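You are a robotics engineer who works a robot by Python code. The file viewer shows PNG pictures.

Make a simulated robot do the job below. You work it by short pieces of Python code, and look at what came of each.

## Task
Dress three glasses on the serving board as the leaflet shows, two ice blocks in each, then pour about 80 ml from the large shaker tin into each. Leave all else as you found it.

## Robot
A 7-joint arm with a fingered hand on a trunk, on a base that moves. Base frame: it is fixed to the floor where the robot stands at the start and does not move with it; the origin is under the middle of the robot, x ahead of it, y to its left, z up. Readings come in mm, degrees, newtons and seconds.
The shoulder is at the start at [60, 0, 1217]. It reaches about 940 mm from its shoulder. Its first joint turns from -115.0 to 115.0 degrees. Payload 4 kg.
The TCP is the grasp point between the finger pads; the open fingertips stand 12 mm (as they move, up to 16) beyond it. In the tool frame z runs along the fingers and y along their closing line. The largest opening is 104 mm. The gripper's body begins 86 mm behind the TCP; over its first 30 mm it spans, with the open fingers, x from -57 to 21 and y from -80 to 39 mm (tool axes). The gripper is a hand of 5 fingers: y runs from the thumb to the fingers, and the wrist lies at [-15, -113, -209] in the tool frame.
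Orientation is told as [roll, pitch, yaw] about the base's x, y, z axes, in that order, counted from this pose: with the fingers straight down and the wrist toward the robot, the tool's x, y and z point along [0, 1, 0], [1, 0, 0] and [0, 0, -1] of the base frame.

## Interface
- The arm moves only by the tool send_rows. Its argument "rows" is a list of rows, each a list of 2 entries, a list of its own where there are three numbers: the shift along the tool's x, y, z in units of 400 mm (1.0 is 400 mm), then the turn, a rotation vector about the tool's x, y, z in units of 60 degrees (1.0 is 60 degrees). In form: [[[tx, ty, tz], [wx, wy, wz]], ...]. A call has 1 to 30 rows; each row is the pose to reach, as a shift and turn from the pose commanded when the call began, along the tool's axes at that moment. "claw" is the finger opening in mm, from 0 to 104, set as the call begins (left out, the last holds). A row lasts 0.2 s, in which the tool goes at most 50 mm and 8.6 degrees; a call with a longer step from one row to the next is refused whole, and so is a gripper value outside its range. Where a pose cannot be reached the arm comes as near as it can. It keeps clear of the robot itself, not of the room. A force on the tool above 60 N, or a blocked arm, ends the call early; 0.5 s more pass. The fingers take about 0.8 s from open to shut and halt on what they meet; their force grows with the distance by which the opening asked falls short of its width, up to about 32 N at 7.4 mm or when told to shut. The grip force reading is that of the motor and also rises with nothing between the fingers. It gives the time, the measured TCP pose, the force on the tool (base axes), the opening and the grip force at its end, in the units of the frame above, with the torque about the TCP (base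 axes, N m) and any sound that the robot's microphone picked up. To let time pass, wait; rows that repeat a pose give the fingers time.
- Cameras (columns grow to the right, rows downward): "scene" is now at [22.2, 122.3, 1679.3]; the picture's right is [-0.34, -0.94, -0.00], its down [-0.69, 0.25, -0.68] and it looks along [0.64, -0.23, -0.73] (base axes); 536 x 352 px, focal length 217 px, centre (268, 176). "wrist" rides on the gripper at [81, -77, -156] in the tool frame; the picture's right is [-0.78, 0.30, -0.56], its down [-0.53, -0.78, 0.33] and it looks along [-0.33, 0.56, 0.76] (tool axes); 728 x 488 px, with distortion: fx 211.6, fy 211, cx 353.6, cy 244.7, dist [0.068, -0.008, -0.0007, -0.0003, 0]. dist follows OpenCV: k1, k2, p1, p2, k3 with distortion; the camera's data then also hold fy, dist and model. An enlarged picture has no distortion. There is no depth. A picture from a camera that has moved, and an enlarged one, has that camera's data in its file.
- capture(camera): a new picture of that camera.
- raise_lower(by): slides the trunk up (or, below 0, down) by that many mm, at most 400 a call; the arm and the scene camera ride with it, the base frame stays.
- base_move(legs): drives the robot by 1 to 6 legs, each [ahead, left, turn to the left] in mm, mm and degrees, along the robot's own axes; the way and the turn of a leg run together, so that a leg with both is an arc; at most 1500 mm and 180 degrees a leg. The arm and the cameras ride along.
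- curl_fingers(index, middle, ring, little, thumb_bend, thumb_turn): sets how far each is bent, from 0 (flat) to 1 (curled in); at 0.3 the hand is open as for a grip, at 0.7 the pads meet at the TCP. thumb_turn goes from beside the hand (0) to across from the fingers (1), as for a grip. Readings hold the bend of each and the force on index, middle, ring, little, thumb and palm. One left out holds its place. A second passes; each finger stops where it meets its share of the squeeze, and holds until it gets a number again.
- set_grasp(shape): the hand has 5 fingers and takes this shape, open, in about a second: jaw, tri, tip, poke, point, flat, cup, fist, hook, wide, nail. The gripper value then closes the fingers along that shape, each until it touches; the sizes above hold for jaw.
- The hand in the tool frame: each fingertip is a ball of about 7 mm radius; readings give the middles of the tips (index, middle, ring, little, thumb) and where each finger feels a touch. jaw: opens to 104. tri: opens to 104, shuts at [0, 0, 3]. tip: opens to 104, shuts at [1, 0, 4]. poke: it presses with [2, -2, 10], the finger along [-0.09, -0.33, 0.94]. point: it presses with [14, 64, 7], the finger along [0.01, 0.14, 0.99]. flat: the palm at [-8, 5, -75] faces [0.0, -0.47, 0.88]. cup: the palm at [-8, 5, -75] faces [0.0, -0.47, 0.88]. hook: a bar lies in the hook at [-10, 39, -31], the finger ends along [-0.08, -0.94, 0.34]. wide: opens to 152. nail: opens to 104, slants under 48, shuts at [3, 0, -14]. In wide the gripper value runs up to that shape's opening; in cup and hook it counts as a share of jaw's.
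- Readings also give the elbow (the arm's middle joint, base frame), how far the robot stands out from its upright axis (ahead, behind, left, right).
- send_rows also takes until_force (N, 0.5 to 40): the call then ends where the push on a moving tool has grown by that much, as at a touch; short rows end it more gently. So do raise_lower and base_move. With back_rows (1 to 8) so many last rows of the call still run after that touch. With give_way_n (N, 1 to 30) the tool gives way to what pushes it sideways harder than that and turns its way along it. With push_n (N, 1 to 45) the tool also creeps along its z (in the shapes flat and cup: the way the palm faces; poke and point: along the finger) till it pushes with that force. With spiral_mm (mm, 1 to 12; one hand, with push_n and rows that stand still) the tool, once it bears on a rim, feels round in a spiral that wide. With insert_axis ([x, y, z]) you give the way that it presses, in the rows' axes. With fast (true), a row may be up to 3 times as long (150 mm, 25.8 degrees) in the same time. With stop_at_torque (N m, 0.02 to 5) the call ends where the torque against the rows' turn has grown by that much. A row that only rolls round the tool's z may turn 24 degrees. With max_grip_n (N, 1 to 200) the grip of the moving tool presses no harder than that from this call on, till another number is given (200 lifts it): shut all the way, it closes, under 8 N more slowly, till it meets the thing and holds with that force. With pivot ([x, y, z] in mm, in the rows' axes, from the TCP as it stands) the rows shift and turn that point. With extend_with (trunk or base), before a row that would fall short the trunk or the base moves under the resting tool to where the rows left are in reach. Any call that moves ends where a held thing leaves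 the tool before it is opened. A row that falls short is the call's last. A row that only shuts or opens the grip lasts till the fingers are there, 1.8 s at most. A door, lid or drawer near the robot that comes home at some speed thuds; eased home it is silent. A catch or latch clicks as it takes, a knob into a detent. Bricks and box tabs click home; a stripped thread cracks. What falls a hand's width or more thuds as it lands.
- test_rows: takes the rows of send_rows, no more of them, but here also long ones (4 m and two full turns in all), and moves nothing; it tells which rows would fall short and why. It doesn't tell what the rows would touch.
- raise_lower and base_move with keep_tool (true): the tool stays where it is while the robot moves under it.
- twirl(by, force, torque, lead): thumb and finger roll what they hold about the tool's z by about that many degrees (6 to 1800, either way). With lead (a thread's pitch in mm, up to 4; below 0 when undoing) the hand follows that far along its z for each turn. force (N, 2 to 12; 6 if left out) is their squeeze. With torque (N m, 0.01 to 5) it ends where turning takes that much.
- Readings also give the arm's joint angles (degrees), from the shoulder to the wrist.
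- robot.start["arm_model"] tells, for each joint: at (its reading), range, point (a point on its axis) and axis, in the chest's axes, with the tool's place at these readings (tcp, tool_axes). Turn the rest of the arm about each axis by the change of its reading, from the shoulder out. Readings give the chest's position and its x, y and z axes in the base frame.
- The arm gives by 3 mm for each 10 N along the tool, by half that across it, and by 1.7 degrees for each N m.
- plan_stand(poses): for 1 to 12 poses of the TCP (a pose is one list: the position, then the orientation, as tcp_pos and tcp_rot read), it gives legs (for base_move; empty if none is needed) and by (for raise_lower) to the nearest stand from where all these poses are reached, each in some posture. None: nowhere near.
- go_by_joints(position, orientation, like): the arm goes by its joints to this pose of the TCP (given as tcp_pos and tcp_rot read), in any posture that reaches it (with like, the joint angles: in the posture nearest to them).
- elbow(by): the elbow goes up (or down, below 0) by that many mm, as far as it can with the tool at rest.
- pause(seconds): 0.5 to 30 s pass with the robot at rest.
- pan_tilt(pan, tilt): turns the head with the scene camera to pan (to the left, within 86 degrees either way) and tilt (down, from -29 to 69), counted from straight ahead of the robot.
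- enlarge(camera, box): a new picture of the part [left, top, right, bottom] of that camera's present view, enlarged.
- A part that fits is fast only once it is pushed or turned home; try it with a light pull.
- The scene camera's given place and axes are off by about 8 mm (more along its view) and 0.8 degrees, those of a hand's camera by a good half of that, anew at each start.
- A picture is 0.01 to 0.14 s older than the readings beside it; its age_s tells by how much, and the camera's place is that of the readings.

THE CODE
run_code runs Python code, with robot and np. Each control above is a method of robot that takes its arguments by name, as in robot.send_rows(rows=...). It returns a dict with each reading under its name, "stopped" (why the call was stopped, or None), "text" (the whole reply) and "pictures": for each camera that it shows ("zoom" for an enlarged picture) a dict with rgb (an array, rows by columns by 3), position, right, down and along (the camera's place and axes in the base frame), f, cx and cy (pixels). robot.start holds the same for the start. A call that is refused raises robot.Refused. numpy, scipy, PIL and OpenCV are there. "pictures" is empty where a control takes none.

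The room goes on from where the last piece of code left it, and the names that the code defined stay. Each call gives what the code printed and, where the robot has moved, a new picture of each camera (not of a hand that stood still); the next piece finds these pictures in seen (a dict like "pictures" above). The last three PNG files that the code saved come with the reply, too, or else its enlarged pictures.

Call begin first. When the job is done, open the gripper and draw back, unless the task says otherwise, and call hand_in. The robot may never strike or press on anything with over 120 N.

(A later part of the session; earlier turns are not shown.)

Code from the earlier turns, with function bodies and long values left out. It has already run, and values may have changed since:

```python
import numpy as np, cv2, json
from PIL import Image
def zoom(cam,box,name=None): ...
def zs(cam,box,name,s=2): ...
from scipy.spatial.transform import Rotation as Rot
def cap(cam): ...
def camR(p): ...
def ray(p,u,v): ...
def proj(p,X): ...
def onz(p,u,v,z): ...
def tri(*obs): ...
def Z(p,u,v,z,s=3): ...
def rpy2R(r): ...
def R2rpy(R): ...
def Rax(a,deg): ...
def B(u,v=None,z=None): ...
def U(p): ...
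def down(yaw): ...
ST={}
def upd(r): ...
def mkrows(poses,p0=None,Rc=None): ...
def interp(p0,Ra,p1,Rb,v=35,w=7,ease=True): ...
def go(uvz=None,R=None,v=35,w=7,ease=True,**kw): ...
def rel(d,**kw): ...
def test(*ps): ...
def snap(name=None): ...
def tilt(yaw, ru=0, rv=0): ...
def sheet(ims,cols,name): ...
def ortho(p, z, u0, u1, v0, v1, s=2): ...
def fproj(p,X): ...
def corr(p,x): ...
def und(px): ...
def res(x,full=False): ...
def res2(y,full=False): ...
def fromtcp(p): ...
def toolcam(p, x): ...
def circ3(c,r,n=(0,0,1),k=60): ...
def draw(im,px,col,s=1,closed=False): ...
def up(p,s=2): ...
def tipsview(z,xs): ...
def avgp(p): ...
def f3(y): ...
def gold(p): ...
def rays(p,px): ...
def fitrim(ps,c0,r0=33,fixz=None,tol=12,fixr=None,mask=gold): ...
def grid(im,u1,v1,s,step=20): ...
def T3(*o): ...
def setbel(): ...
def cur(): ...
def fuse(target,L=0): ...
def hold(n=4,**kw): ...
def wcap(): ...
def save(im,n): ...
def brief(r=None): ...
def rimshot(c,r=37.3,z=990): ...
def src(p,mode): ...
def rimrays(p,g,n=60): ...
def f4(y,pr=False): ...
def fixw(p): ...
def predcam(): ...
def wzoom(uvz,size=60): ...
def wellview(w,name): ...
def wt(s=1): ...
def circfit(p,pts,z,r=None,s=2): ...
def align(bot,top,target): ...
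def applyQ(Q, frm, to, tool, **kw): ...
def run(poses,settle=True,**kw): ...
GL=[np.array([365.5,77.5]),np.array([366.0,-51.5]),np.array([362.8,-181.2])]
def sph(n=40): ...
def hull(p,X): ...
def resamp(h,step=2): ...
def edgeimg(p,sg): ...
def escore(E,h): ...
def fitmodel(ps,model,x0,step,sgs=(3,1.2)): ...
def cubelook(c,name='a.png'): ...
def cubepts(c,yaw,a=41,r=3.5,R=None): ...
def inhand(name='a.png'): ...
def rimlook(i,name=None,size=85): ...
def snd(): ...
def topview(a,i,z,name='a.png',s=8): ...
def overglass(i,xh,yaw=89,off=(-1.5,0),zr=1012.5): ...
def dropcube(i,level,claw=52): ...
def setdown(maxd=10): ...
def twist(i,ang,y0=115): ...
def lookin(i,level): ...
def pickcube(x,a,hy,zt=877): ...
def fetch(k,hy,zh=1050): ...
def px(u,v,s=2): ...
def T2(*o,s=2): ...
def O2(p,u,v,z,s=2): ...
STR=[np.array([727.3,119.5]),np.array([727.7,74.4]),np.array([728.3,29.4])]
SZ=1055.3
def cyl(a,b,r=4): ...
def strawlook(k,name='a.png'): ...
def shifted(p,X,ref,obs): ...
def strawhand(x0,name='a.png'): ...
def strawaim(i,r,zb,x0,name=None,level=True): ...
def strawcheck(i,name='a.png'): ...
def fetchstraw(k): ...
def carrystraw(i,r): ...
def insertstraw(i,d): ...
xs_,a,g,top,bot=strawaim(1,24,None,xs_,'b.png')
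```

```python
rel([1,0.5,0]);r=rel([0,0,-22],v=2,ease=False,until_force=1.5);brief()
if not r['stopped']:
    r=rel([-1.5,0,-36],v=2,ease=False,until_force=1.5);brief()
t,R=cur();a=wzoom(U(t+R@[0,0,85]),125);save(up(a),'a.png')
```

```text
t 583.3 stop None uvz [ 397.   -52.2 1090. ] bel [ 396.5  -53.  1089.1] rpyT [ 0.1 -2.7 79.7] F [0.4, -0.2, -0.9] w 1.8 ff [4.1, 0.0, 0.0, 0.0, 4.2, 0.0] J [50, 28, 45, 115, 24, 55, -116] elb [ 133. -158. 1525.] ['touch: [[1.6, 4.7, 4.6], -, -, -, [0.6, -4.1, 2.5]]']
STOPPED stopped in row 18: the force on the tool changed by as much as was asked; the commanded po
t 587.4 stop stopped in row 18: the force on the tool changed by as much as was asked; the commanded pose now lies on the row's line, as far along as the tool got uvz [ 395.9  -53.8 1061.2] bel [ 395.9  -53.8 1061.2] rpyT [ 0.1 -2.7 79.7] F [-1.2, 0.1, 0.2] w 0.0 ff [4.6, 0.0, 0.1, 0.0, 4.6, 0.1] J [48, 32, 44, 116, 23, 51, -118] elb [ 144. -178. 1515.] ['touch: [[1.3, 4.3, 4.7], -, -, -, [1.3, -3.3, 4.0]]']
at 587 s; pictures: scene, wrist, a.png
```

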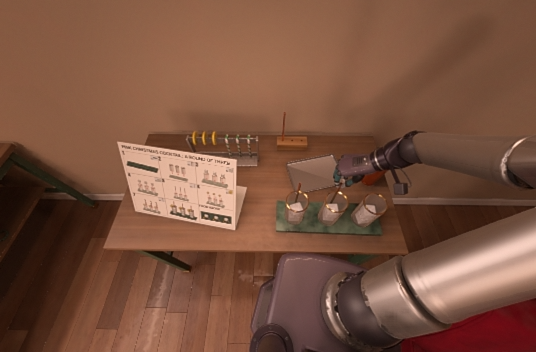

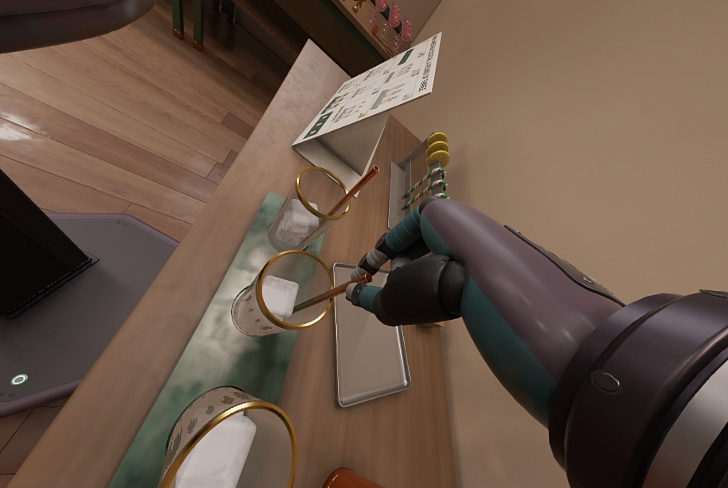

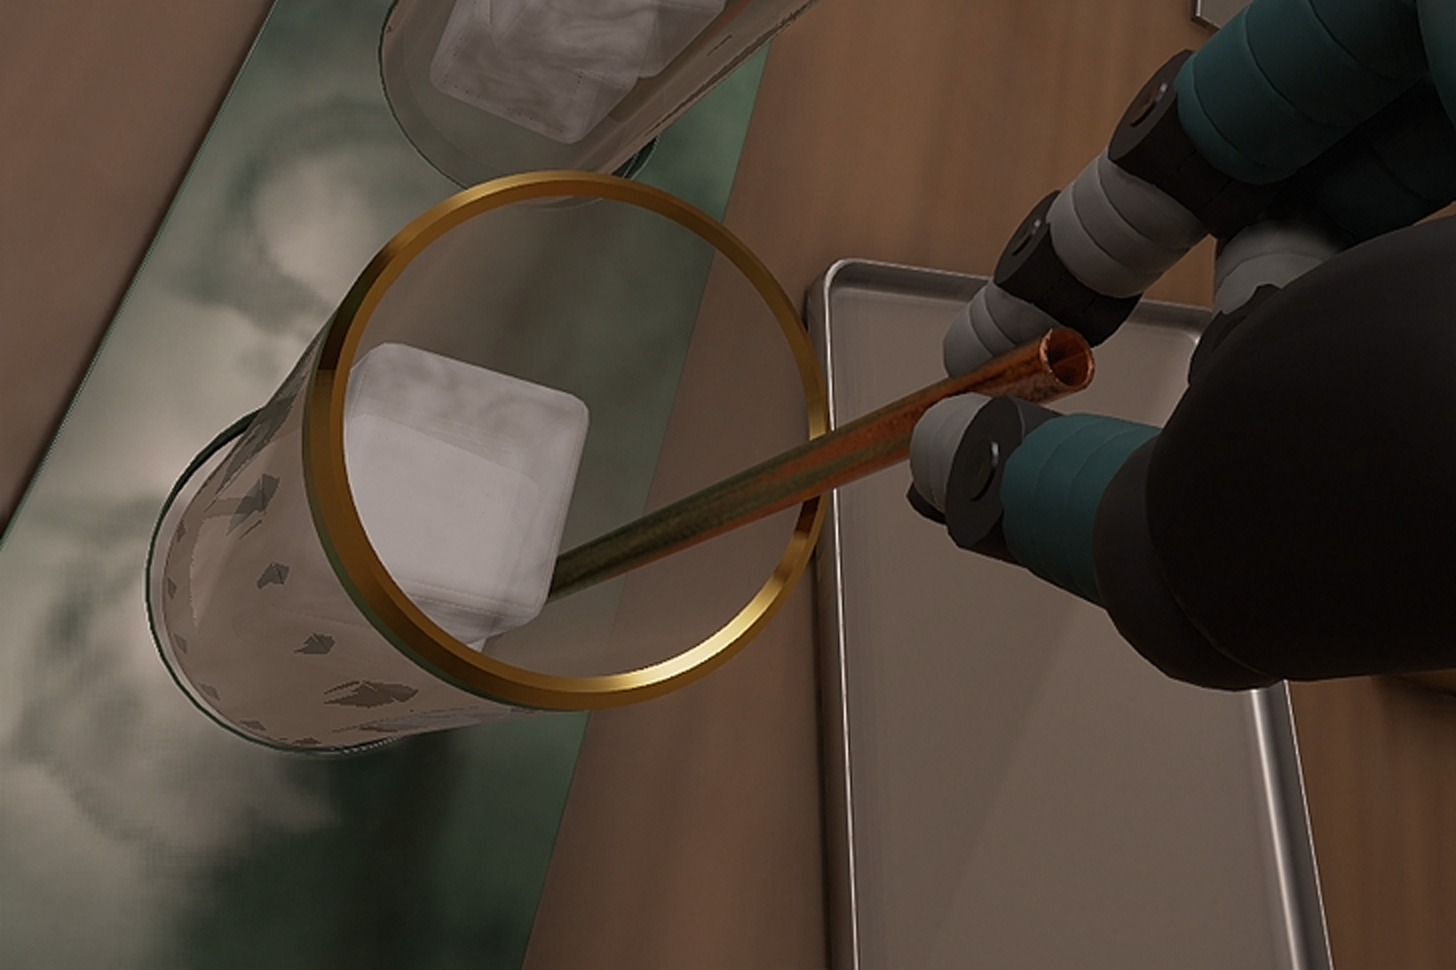

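```python
rel([0,0,-0.7]);hold(5,claw=24);rel([0,0,40],v=10);brief()
a=strawcheck(1,'d.png');save(topview(a,1,1072,None),'e.png')
ok=fetchstraw(0)
if ok:
    p=U(cur()[0]);go([690,p[1],1150],down(0),v=20);go([560,-30,1250],down(45),v=20);go([GL[2][0]+100,GL[2][1],1250],down(80),v=20);go([GL[2][0]+26,GL[2][1],1224],down(80),v=15);brief()
    x=strawaim(2,26.5,1012,[2,0,1,-5]);x=strawaim(2,26.5,962,x);xs_,a,g,top,bot=strawaim(2,26.5,None,x,'c.png')
Image.open('d.png').save('a.png');Image.open('e.png').save('b.png');Image.open('c.png').save('f.png')
```

```text
t 592.1 stop None uvz [ 393.8  -54.2 1100. ] bel [ 395.1  -54.1 1099.9] rpyT [ 0.1 -2.7 79.7] F [-0.4, -0.4, 0.3] w 23.4 ff [0.0, 0.0, 0.0, 0.1, 0.0, 0.0] J [51, 26, 46, 115, 25, 57, -116] elb [ 123. -152. 1531.] []
straw [727.7 119.7 726.4 120.9] 0.97 top in tool [-0.3  0.6 28.4]
straw [727.9 119.3 726.6 120.5] 0.97 top in tool [-0.5  0.6 -7.4]
straw [727.5 118.7 726.4 119.8] 0.98 top in tool [ 0.8  0.  -7.7]
t 609.5 stop None uvz [ 727.   117.9 1047.3] bel [ 728.   118.3 1047.7] rpyT [0.1 0.1 0.1] F [0.2, -0.9, -0.8] w 2.3 ff [3.3, 0.0, 0.0, 0.0, 3.0, 0.1] J [-35, 51, -15, 72, 8, 22, 8] elb [ 311.   86. 1438.] ['touch: [[2.5, 3.3, 4.8], -, -, -, [1.8, -5.0, 3.6]]']
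t 613.5 stop None uvz [ 727.7  118.6 1099.3] bel [ 727.9  118.3 1099.6] rpyT [0.1 0.1 0.1] F [0.6, 0.1, -0.3] w 1.7 ff [3.3, 0.0, 0.0, 0.0, 3.3, 0.0] J [-35, 47, -16, 70, 8, 28, 8] elb [ 297.   77. 1460.] ['touch: [[2.2, 3.8, 3.6], -, -, -, [1.6, -5.1, 3.7]]']
t 626.1 stop None uvz [ 387.4 -183.3 1223.6] bel [ 387.9 -181.7 1223.9] rpyT [ 0.1  0.  80.1] F [0.3, -0.7, -0.9] w 1.7 ff [3.2, 0.1, 0.0, 0.0, 3.2, 0.0] J [35, 17, 9, 93, 29, 90, -125] elb [ 127.  -90. 1554.] ['touch: [[2.7, 3.4, 4.2], -, -, -, [1.6, -4.7, 3.0]]']
straw in tool [  2.7   0.    0.5 -10.1] 0.95 ends [ 385.3 -182.2 1231.6] [ 385.5 -192.5 1021.9]
rim [ 363.4 -181.8] foot rel [ 22.1 -10.8] top rel [21.9 -0.4]
straw in tool [  2.8  -0.    0.8 -11.1] 0.95 ends [ 390.1 -181.9 1221.9] [ 390.7 -183.  1011.9]
rim [ 362.5 -181. ] foot rel [28.2 -2.1] top rel [27.6 -0.9]
straw in tool [ 2.7 -0.4  0.2 -9.6] 0.95 ends [ 388.7 -181.2 1172.3] [ 389.7 -179.   962.4]
rim [ 362.2 -182.2] foot rel [27.5  3.2] top rel [26.5  1. ]
at 632 s; pictures: scene, wrist, a.png, b.png, f.png
```

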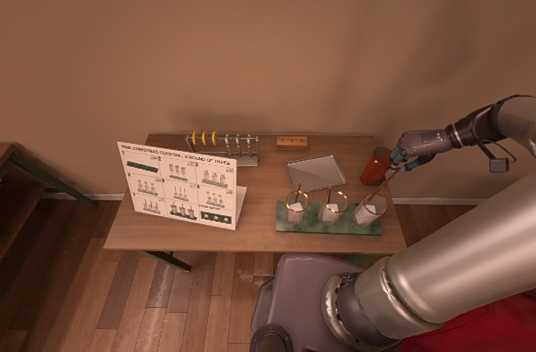

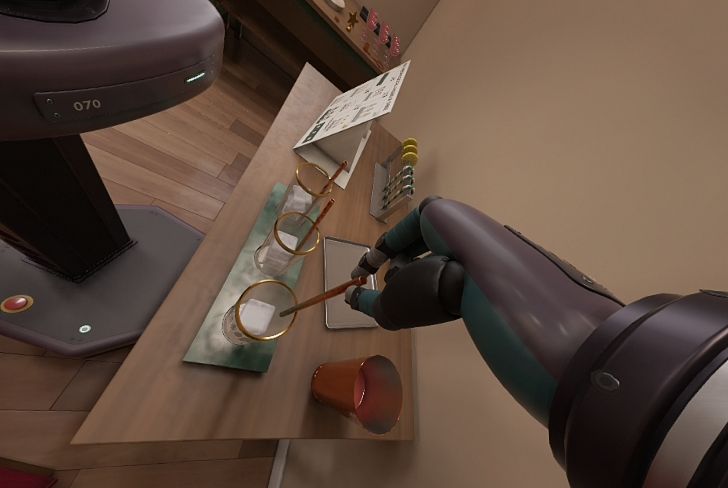

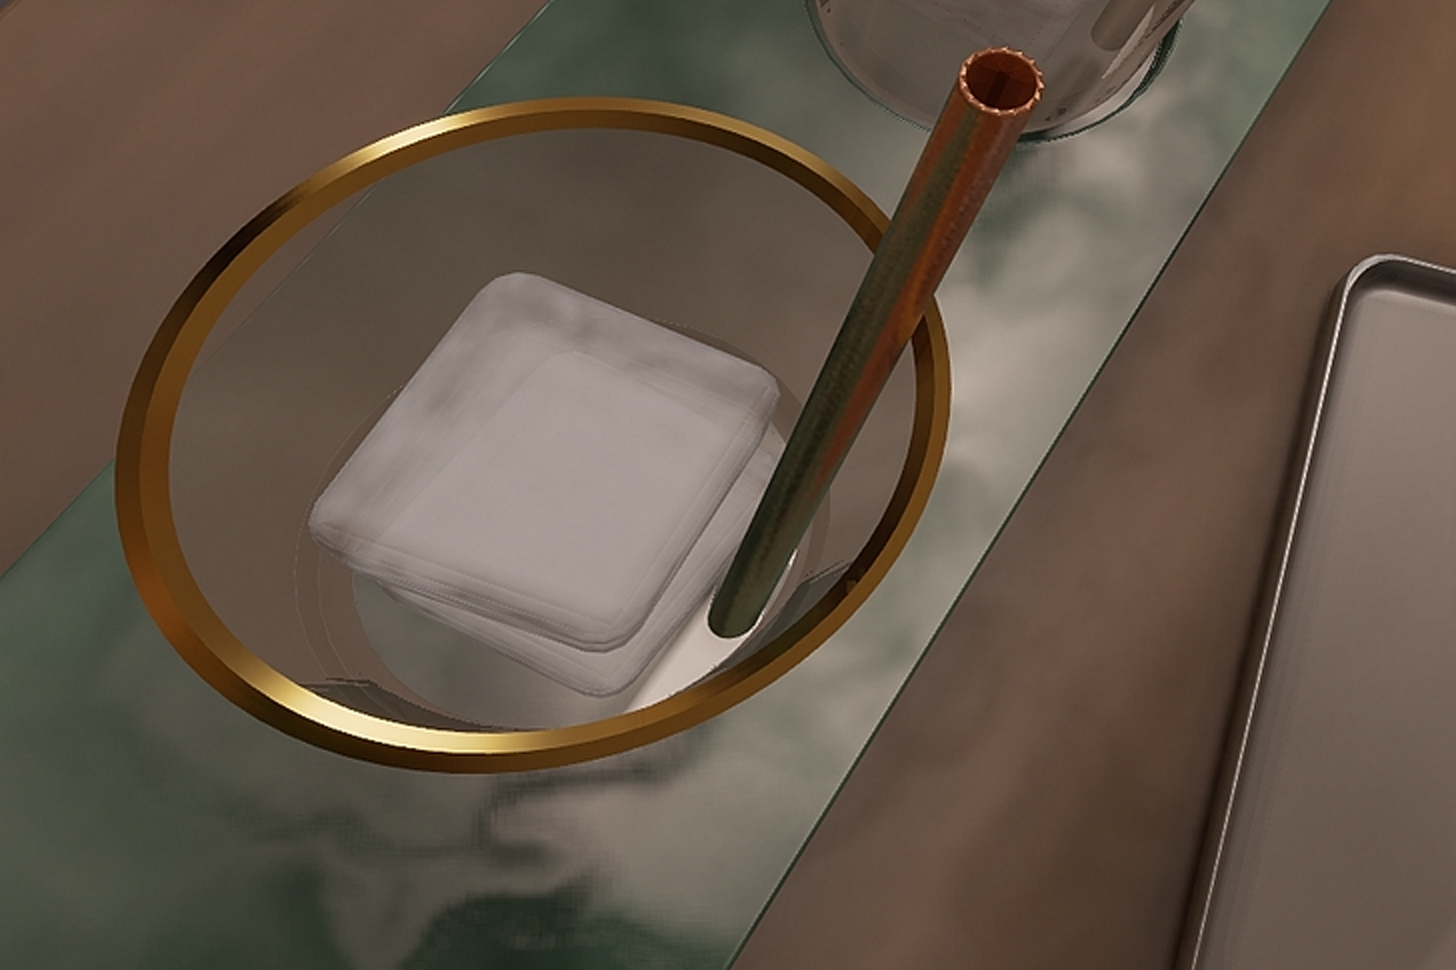

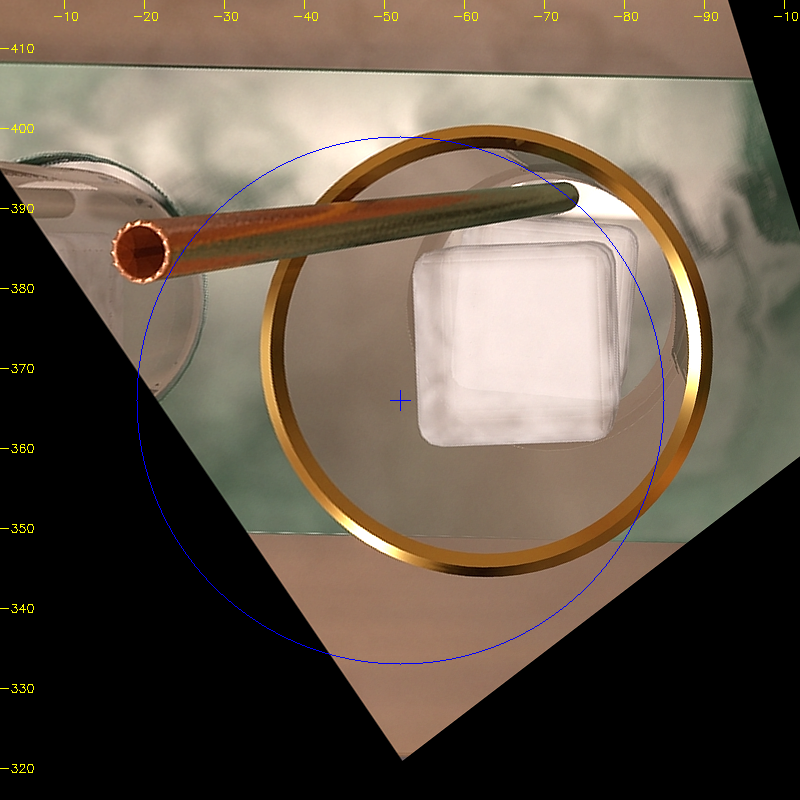

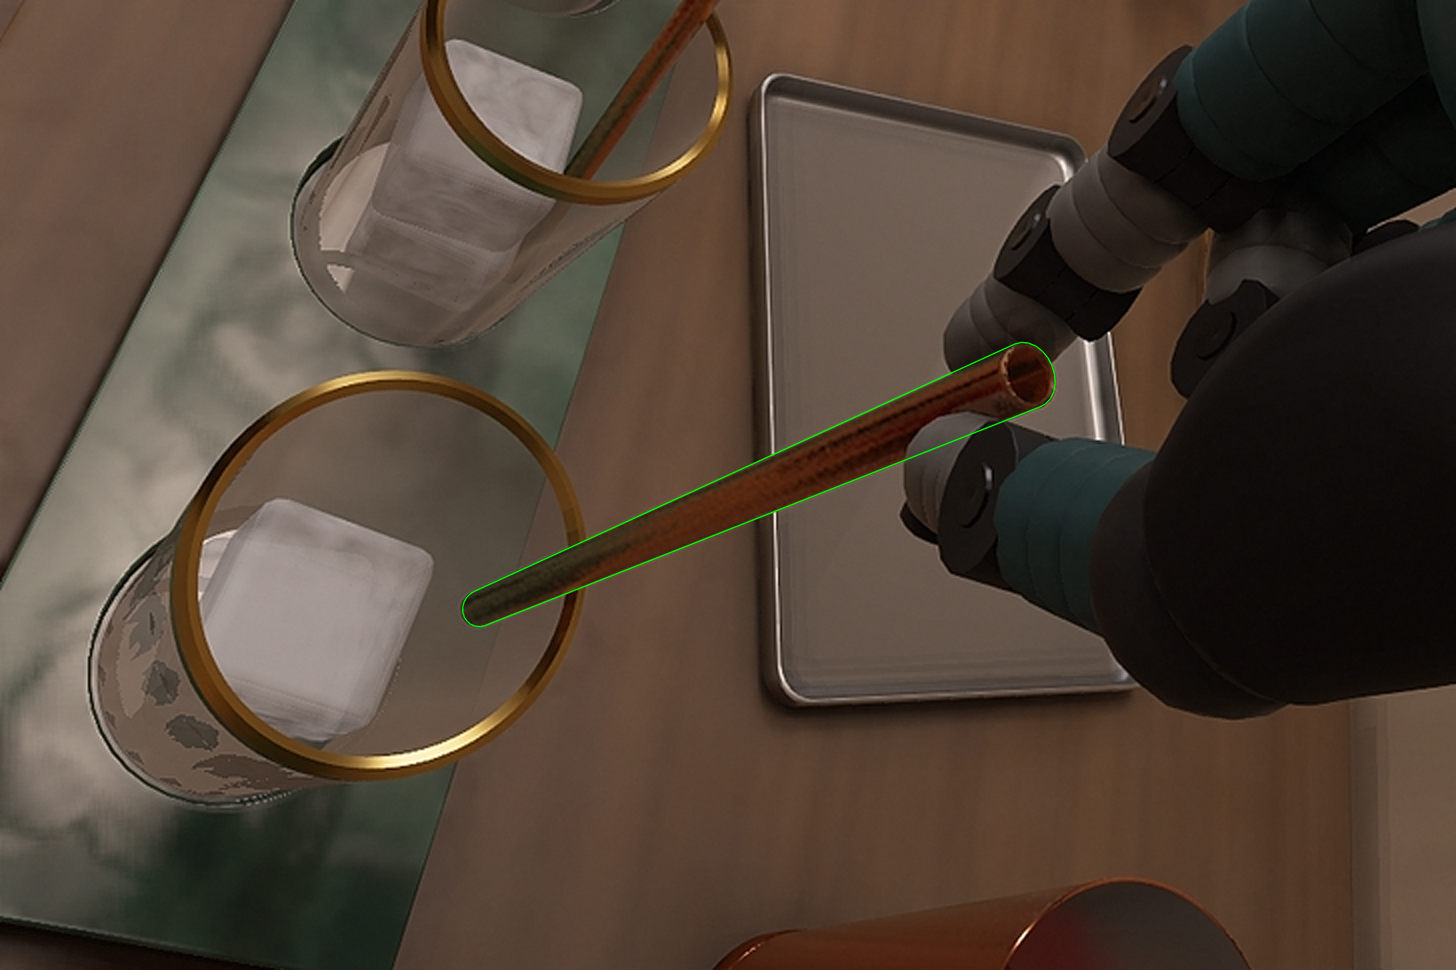

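```python
def insertstraw(i,d):
    z=cur()[0][2];r=rel([d[0],d[1],1122-z],v=5,until_force=1.8);brief()
    if r['stopped']: return
    r=rel([0,0,-50],v=4,until_force=1.8);brief()
    if r['stopped']: return
    r=rel([0,0,-13],v=1.5,ease=False,until_force=1.5);brief()
    if ST['tcp_pos'][2]>1068: return
    rel([0,0,-1]);hold(5,claw=24);rel([0,0,35],v=10);brief()
    a=strawcheck(i);topview(a,i,1072,'b.png');return a
a=insertstraw(2,[-0.5,-1.5])
```

```text
t 635.9 stop None uvz [ 391.3 -182.6 1121.1] bel [ 391.  -182.3 1121.8] rpyT [ 0.4 -3.2 80.2] F [-0.4, 0.3, 0.0] w 1.6 ff [2.8, 0.0, 0.1, 0.1, 2.8, 0.0] J [35, 27, 9, 100, 30, 78, -133] elb [ 160. -133. 1529.] ['touch: [[2.4, 3.2, 3.7], -, -, -, [1.7, -5.3, 3.1]]']
t 640.8 stop None uvz [ 390.1 -182.4 1071.5] bel [ 390.8 -182.3 1071.8] rpyT [ 0.4 -3.2 80.2] F [0.4, 0.2, 0.2] w 0.9 ff [3.2, 0.0, 0.0, 0.1, 3.1, 0.0] J [34, 32, 8, 102, 31, 72, -137] elb [ 181. -153. 1518.] ['touch: [[2.2, 3.5, 3.7], -, -, -, [1.6, -5.4, 4.6]]']
STOPPED stopped in row 8: the force on the tool changed by as much as was asked; the commanded pos
t 642.9 stop stopped in row 8: the force on the tool changed by as much as was asked; the commanded pose now lies on the row's line, as far along as the tool got uvz [ 391.1 -181.4 1063.3] bel [ 391.1 -181.4 1063.3] rpyT [ 0.4 -3.2 80.2] F [0.4, 0.5, 0.3] w 0.9 ff [3.1, 0.1, 0.0, 0.0, 3.1, 0.0] J [34, 33, 8, 102, 31, 71, -138] elb [ 185. -157. 1512.] ['touch: [[3.0, 2.3, 4.1], -, -, -, [2.2, -4.6, 3.8]]']
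t 647.6 stop None uvz [ 392.3 -182.3 1098. ] bel [ 391.6 -181.8 1097.9] rpyT [ 0.4 -3.2 80.2] F [-0.5, 0.2, 0.2] w 24.9 ff [0.0, 0.1, 0.0, 0.0, 0.0, 0.0] J [34, 29, 8, 100, 31, 76, -135] elb [ 171. -143. 1525.] []
at 649 s; pictures: scene, wrist, a.png, b.png
```

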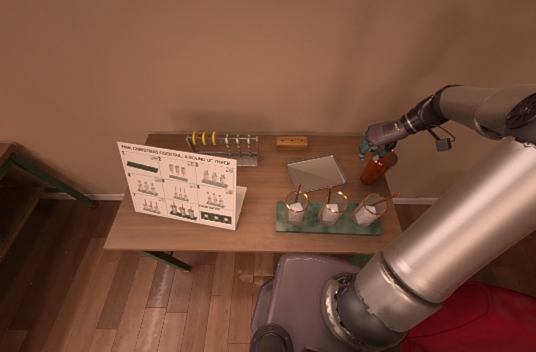

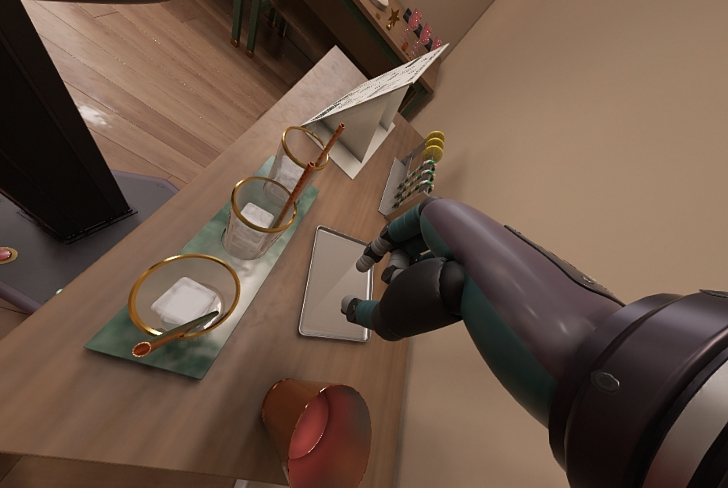

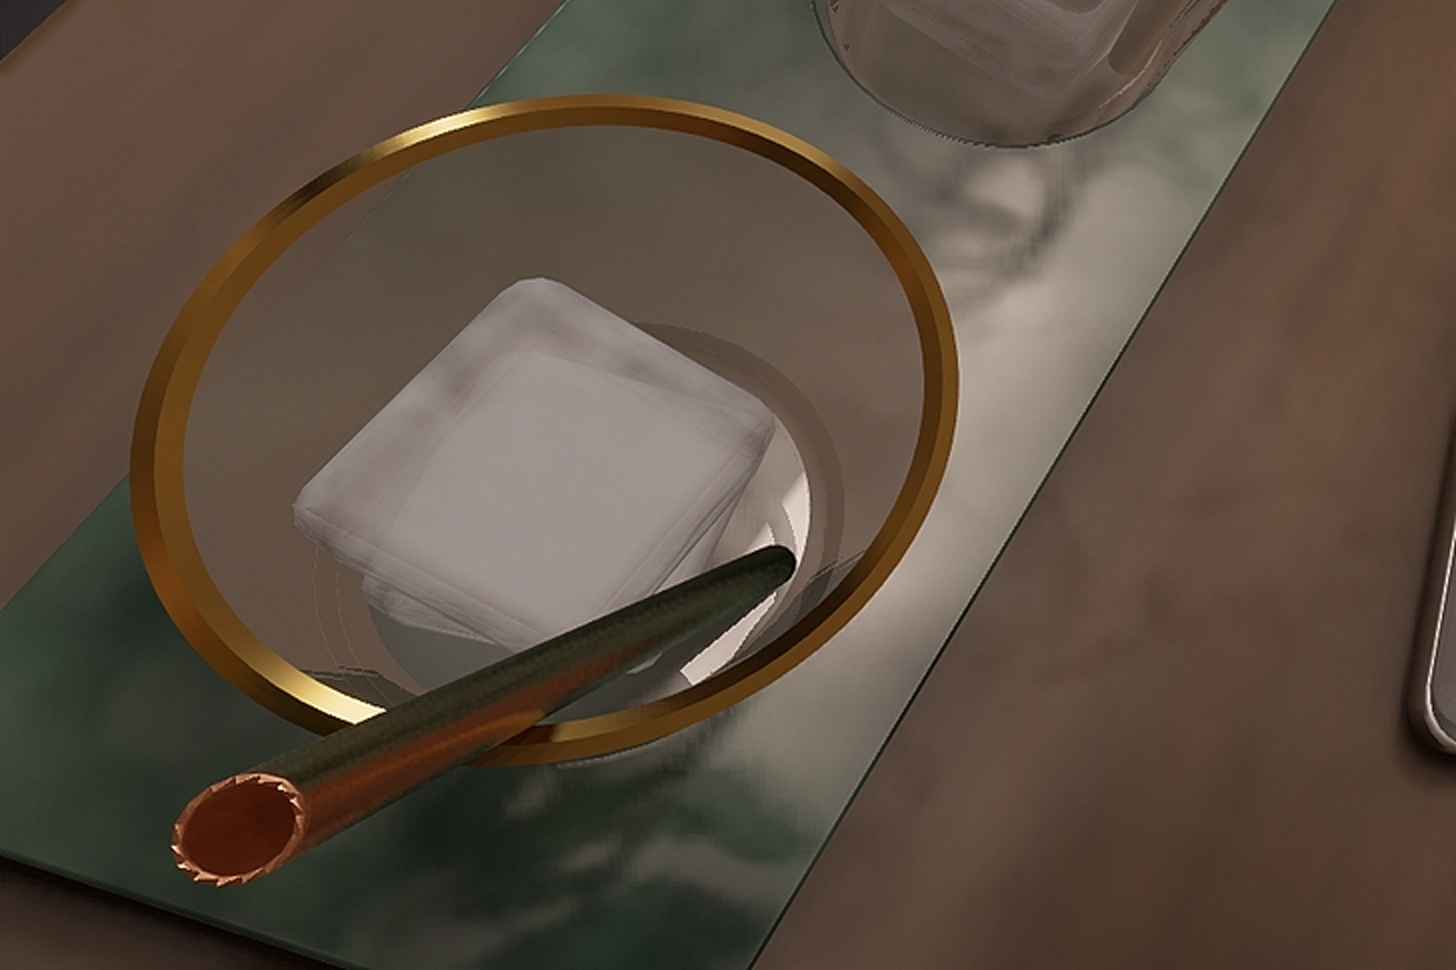

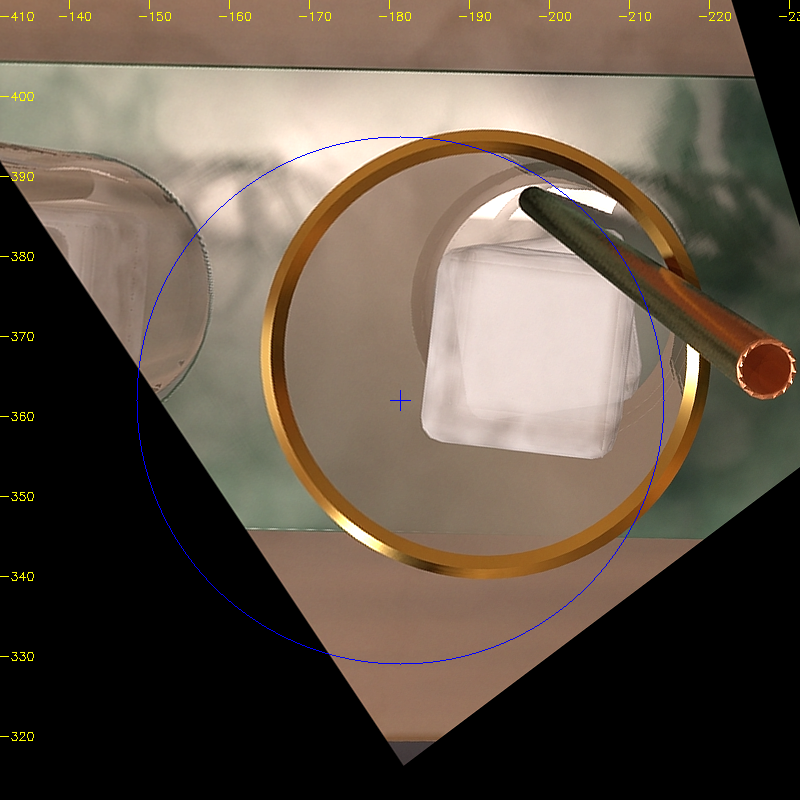

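```python
FZ=862.5
def strawfrom(a,foot,top):
    f=O2(a,*foot,FZ+0.5);z=1070
    for _ in range(6):
        t=O2(a,*top,z);z=f[2]+np.sqrt(210**2-np.sum((t-f)[:2]**2))
    return f,t
f3_,t3_=strawfrom(a,(772,567),(240,829));print(f3_,t3_)
def overlean(f,t,yaw=80,h=30):
    ax=B(t-f);ax/=np.linalg.norm(ax);k=np.cross([0,0,1],ax);Q=Rot.from_rotvec(k/np.linalg.norm(k)*np.arcsin(np.linalg.norm(k))).as_matrix()
    go([t[0],t[1],1115],Q@down(yaw),claw=28);go(t+U(ax)*h,v=10);upd(robot.pause(seconds=.5));return U(ax)
def leanlook(f,t,name='a.png'):
    a=wzoom(t-[0,0,25],70);ax=(t-f)/210
    m=lambda x:cyl([x[0],x[1],t[2]],np.array([x[0],x[1],t[2]])-70*ax+[x[2],x[3],0])
    x,sc=fitmodel([a],m,[t[0],t[1],0,0],[1,1,.5,.5],sgs=(5,2.5,1.2));im=up(a);draw(im,hull(a,m(x)),(0,255,0),2,True);save(im,name)
    tt,R=a['tool'];e=R.T@(B(x[0],x[1],t[2])-tt);print('top',x,round(sc,2),'in tool',e);return e,a
ax=overlean(f3_,t3_);brief();e,a=leanlook(f3_,t3_)
```

```text
[ 388.8 -177.   863. ] [ 365.2 -227.5 1065.5]
t 654.0 stop None uvz [ 361.7 -235.6 1094.6] bel [ 361.8 -234.8 1094.5] rpyT [ -3.9 -14.7  80.3] F [-0.1, 0.7, -0.1] w 24.5 ff [0.1, 0.0, 0.0, 0.0, 0.0, 0.0] J [45, 36, 7, 95, 34, 87, -147] elb [ 164. -195. 1497.] []
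top [ 367.6 -226.5   -4.8   -3.6] 0.93 in tool [-1.6  1.6 31.3]
at 654 s; pictures: scene, wrist, a.png
```

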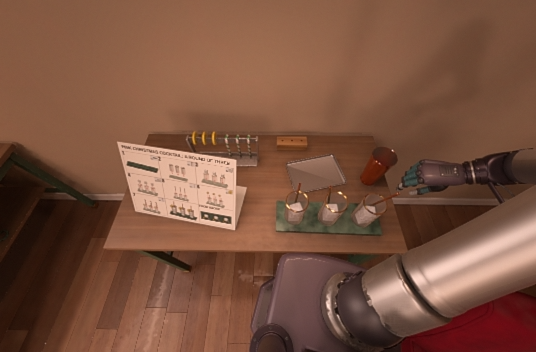

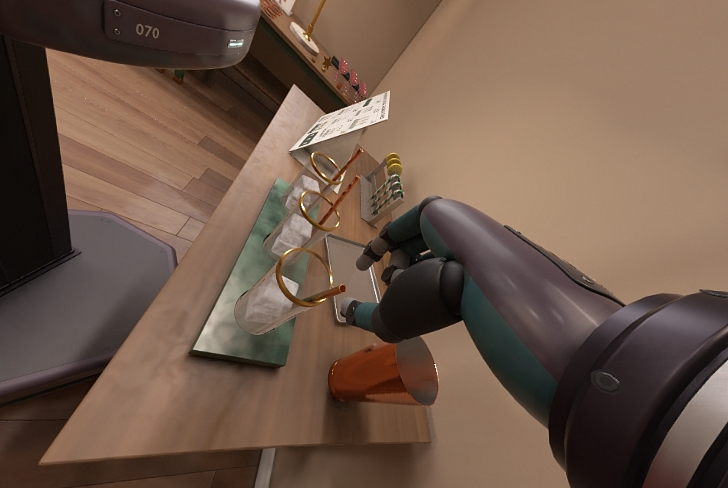

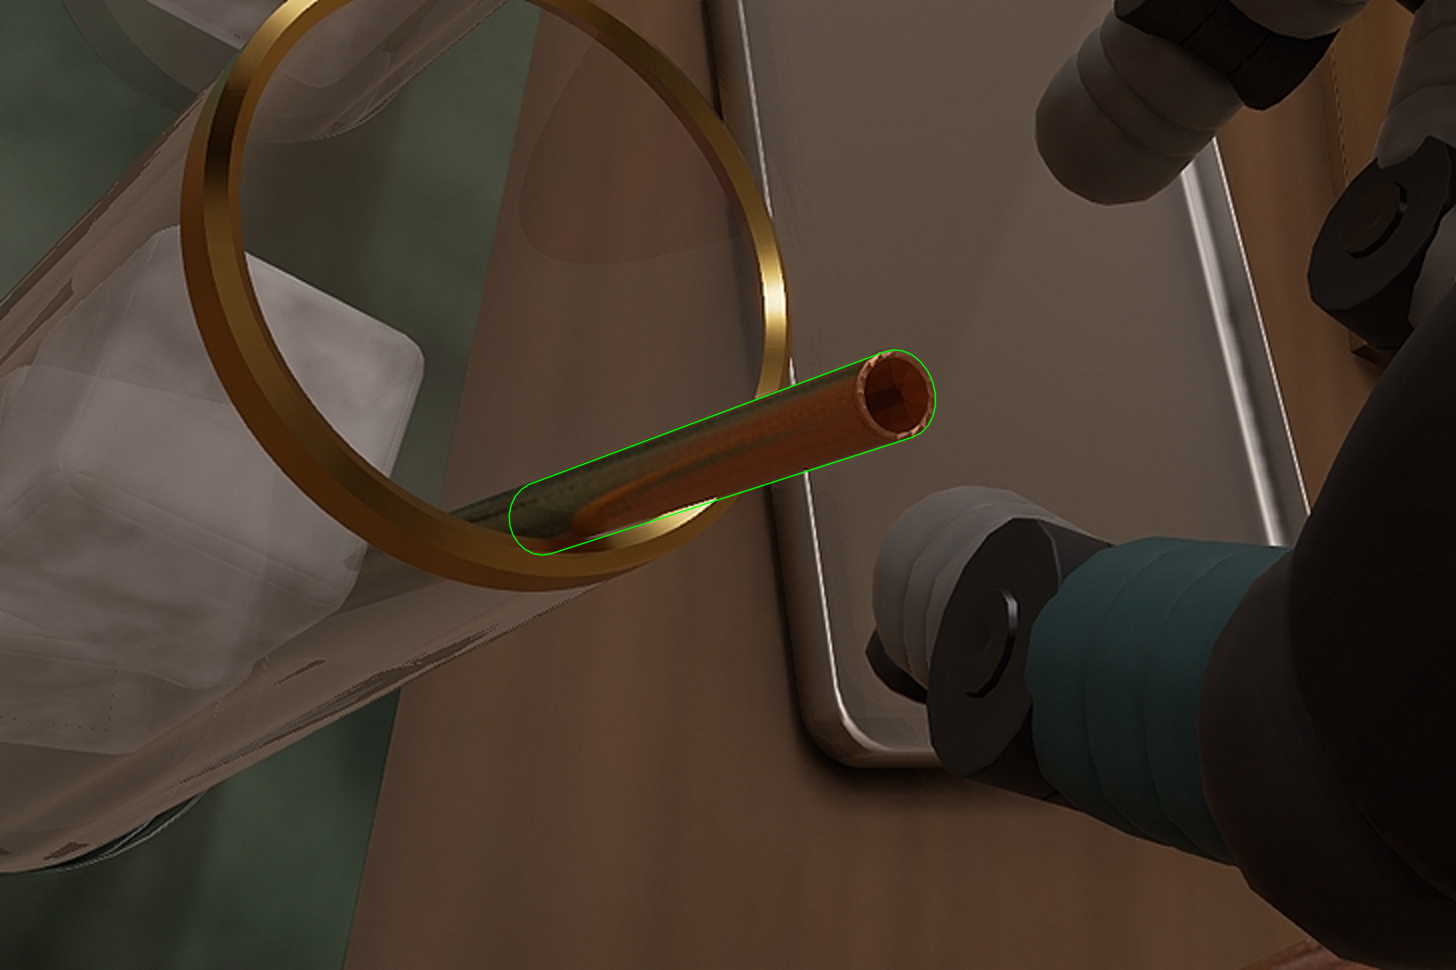

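```python
def rightup(f,t,shift=(0,0)):
    e,a=leanlook(f,t);R=cur()[1]
    r=rel(U(R@np.array([e[0]-0.5,e[1],e[2]+8.5])),v=6,until_force=2);upd(robot.pause(seconds=.5))
    for it in range(3):
        e,a=leanlook(f,t)
        if abs(e[0]-0.5)<0.8 and abs(e[1])<1.5: break
        rel(U(R@np.array([e[0]-0.5,e[1],0])));upd(robot.pause(seconds=.5))
    hold(8,claw=0,max_grip_n=4);brief()
    if min(ST['finger forces'][0],ST['finger forces'][4])<1.5: return False
    e,a=leanlook(f,t,'b.png');tt,R=a['tool'];top=U(tt+R@e)
    ax=B(top-f);ax/=np.linalg.norm(ax);k=np.cross(ax,[0,0,1]);rv=k/np.linalg.norm(k)*np.arcsin(np.linalg.norm(k))
    p0,Rc=cur();F=B(f)+(p0-tt);n=14
    run([(F+Rot.from_rotvec(rv*s).apply(p0-F)+np.array([0,0,-1.0*s]),Rot.from_rotvec(rv*s).as_matrix()@Rc) for s in (lambda x:3*x*x-2*x**3)(np.arange(1,n+1)/n)]);brief()
    return True
ok=rightup(np.array([388.8,-177,863.5]),np.array([366,-227.2,1067.3]))
t,R=cur();a=wzoom(U(t+R@[0,0,85]),125);save(up(a),'c.png');print(U(a['tool'][0]))
```

```text
top [ 365.6 -228.2    4.6    3.1] 0.95 in tool [-0.1  0.1 28.9]
top [ 364.4 -229.5   -0.5   -0.8] 0.94 in tool [ 0.7 -1.7 -8.9]
top [ 363.3 -230.     0.4    0.6] 0.94 in tool [  0.2  -0.2 -10.1]
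t 661.1 stop None uvz [ 363.8 -227.5 1057.2] bel [ 365.5 -227.4 1058.1] rpyT [ -3.9 -14.7  80.3] F [-1.0, 0.9, -0.4] w 0.0 ff [6.3, 0.0, 0.0, 0.0, 6.1, 0.0] J [45, 40, 8, 97, 34, 82, -150] elb [ 173. -208. 1486.] ['touch: [[0.1, -0.4, 5.8], -, -, -, [-1.2, -6.4, 3.1]]']
top [ 361.7 -236.5    0.1    1.1] 0.66 in tool [  0.4  -6.7 -11.9]
t 665.0 stop None uvz [ 391.7 -169.6 1066. ] bel [ 391.3 -170.8 1065.1] rpyT [ 0.6  2.3 79.8] F [-0.2, 0.1, -0.4] w 0.0 ff [0.1, 0.1, 0.0, 0.0, 0.0, 0.0] J [31, 29, 8, 105, 29, 66, -134] elb [ 180. -137. 1528.] []
[ 391.7 -170.1 1065.9]
at 666 s; pictures: scene, wrist, a.png, b.png, c.png
```

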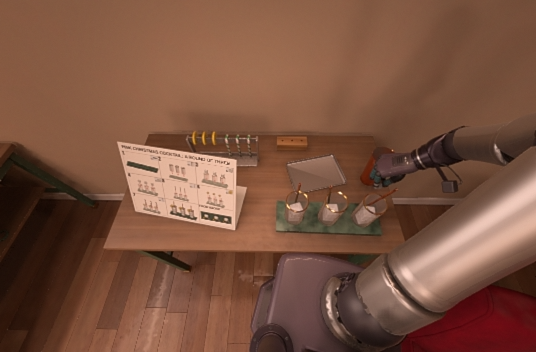

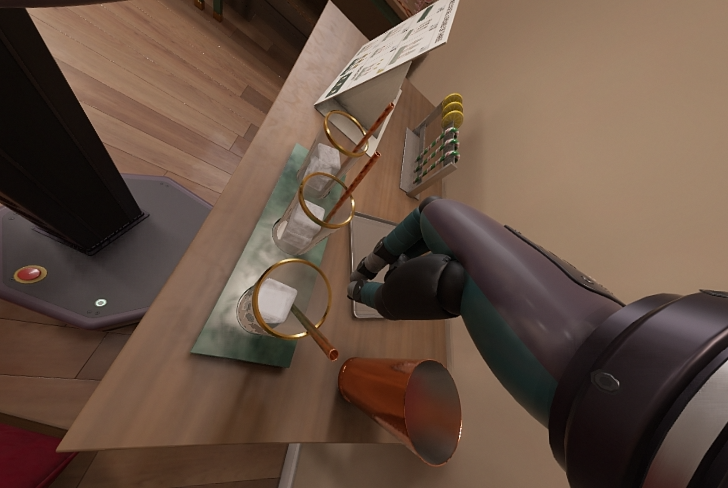

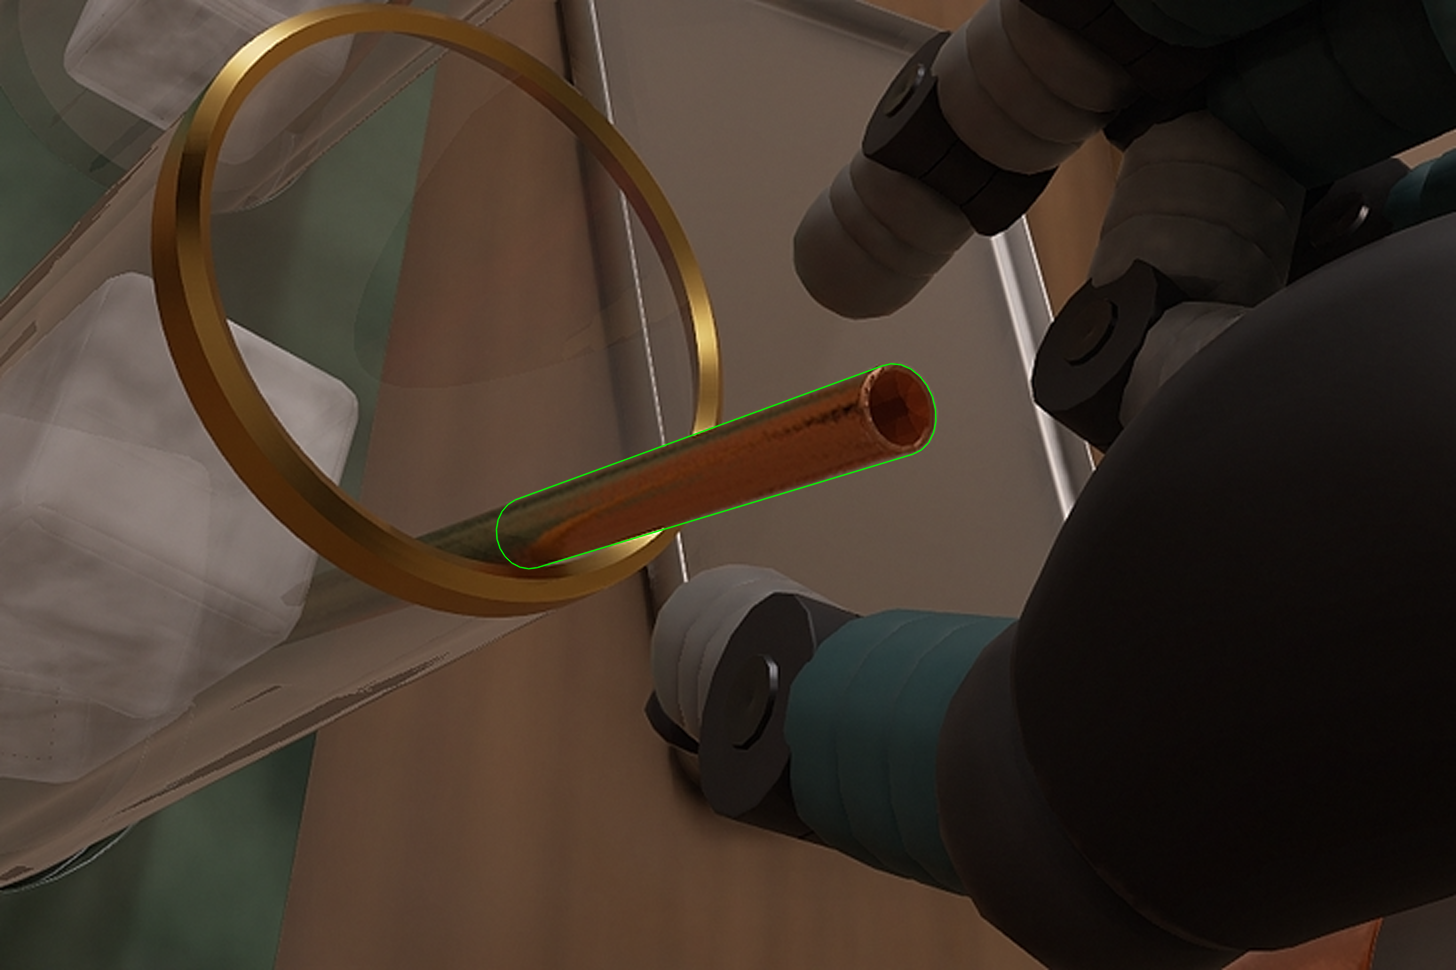

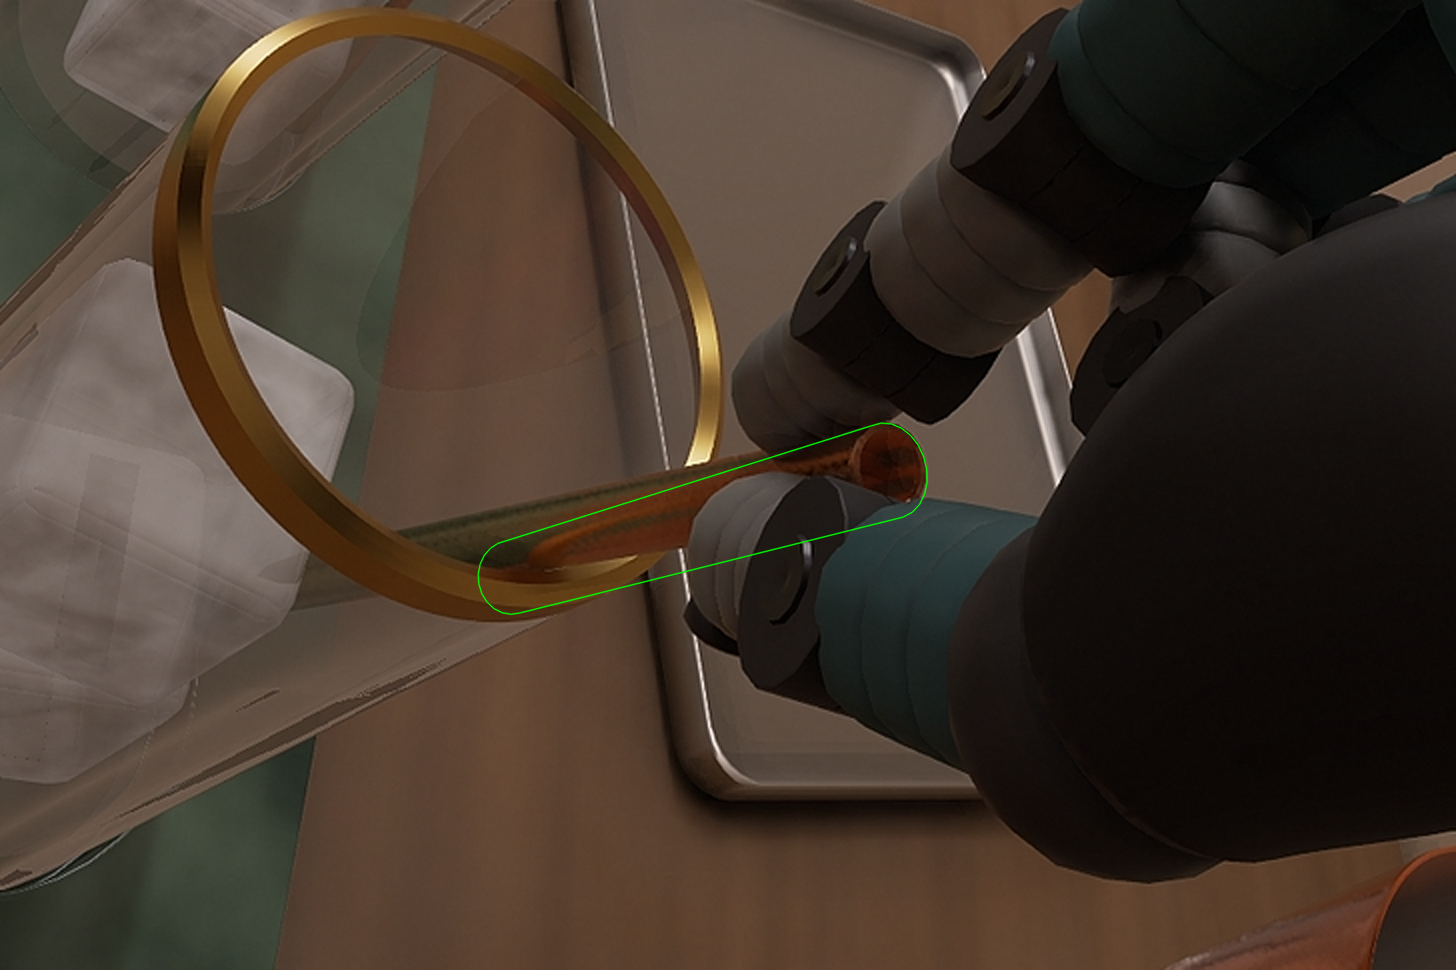

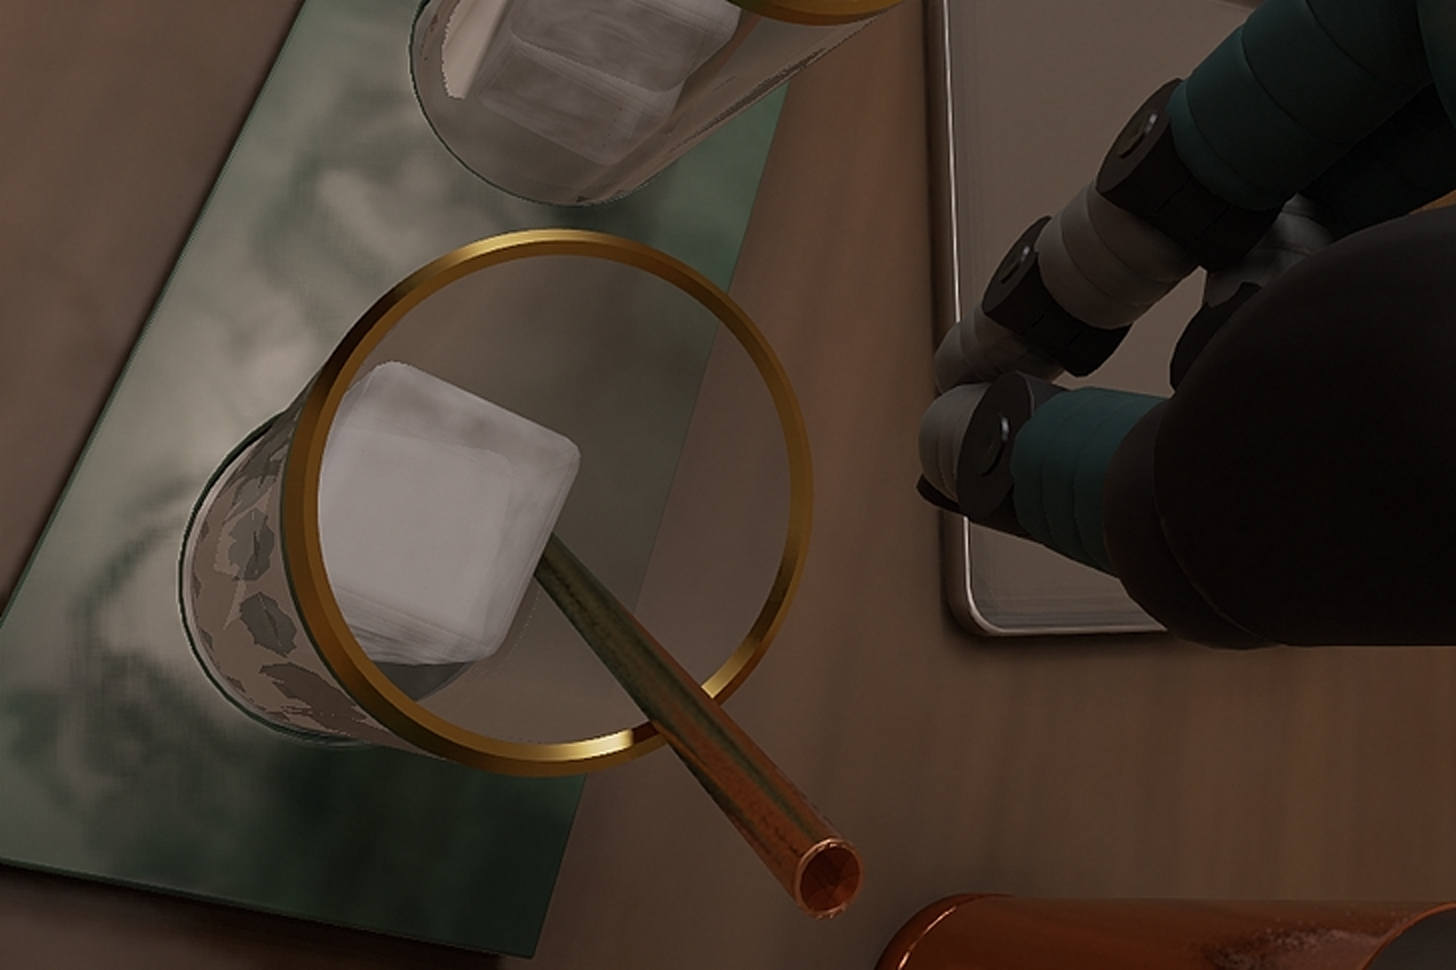

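```python
rel([0,0,45],v=12,claw=28);a=strawcheck(2);topview(a,2,935,'b.png')
```

```text
at 672 s; pictures: scene, wrist, a.png, b.png
```

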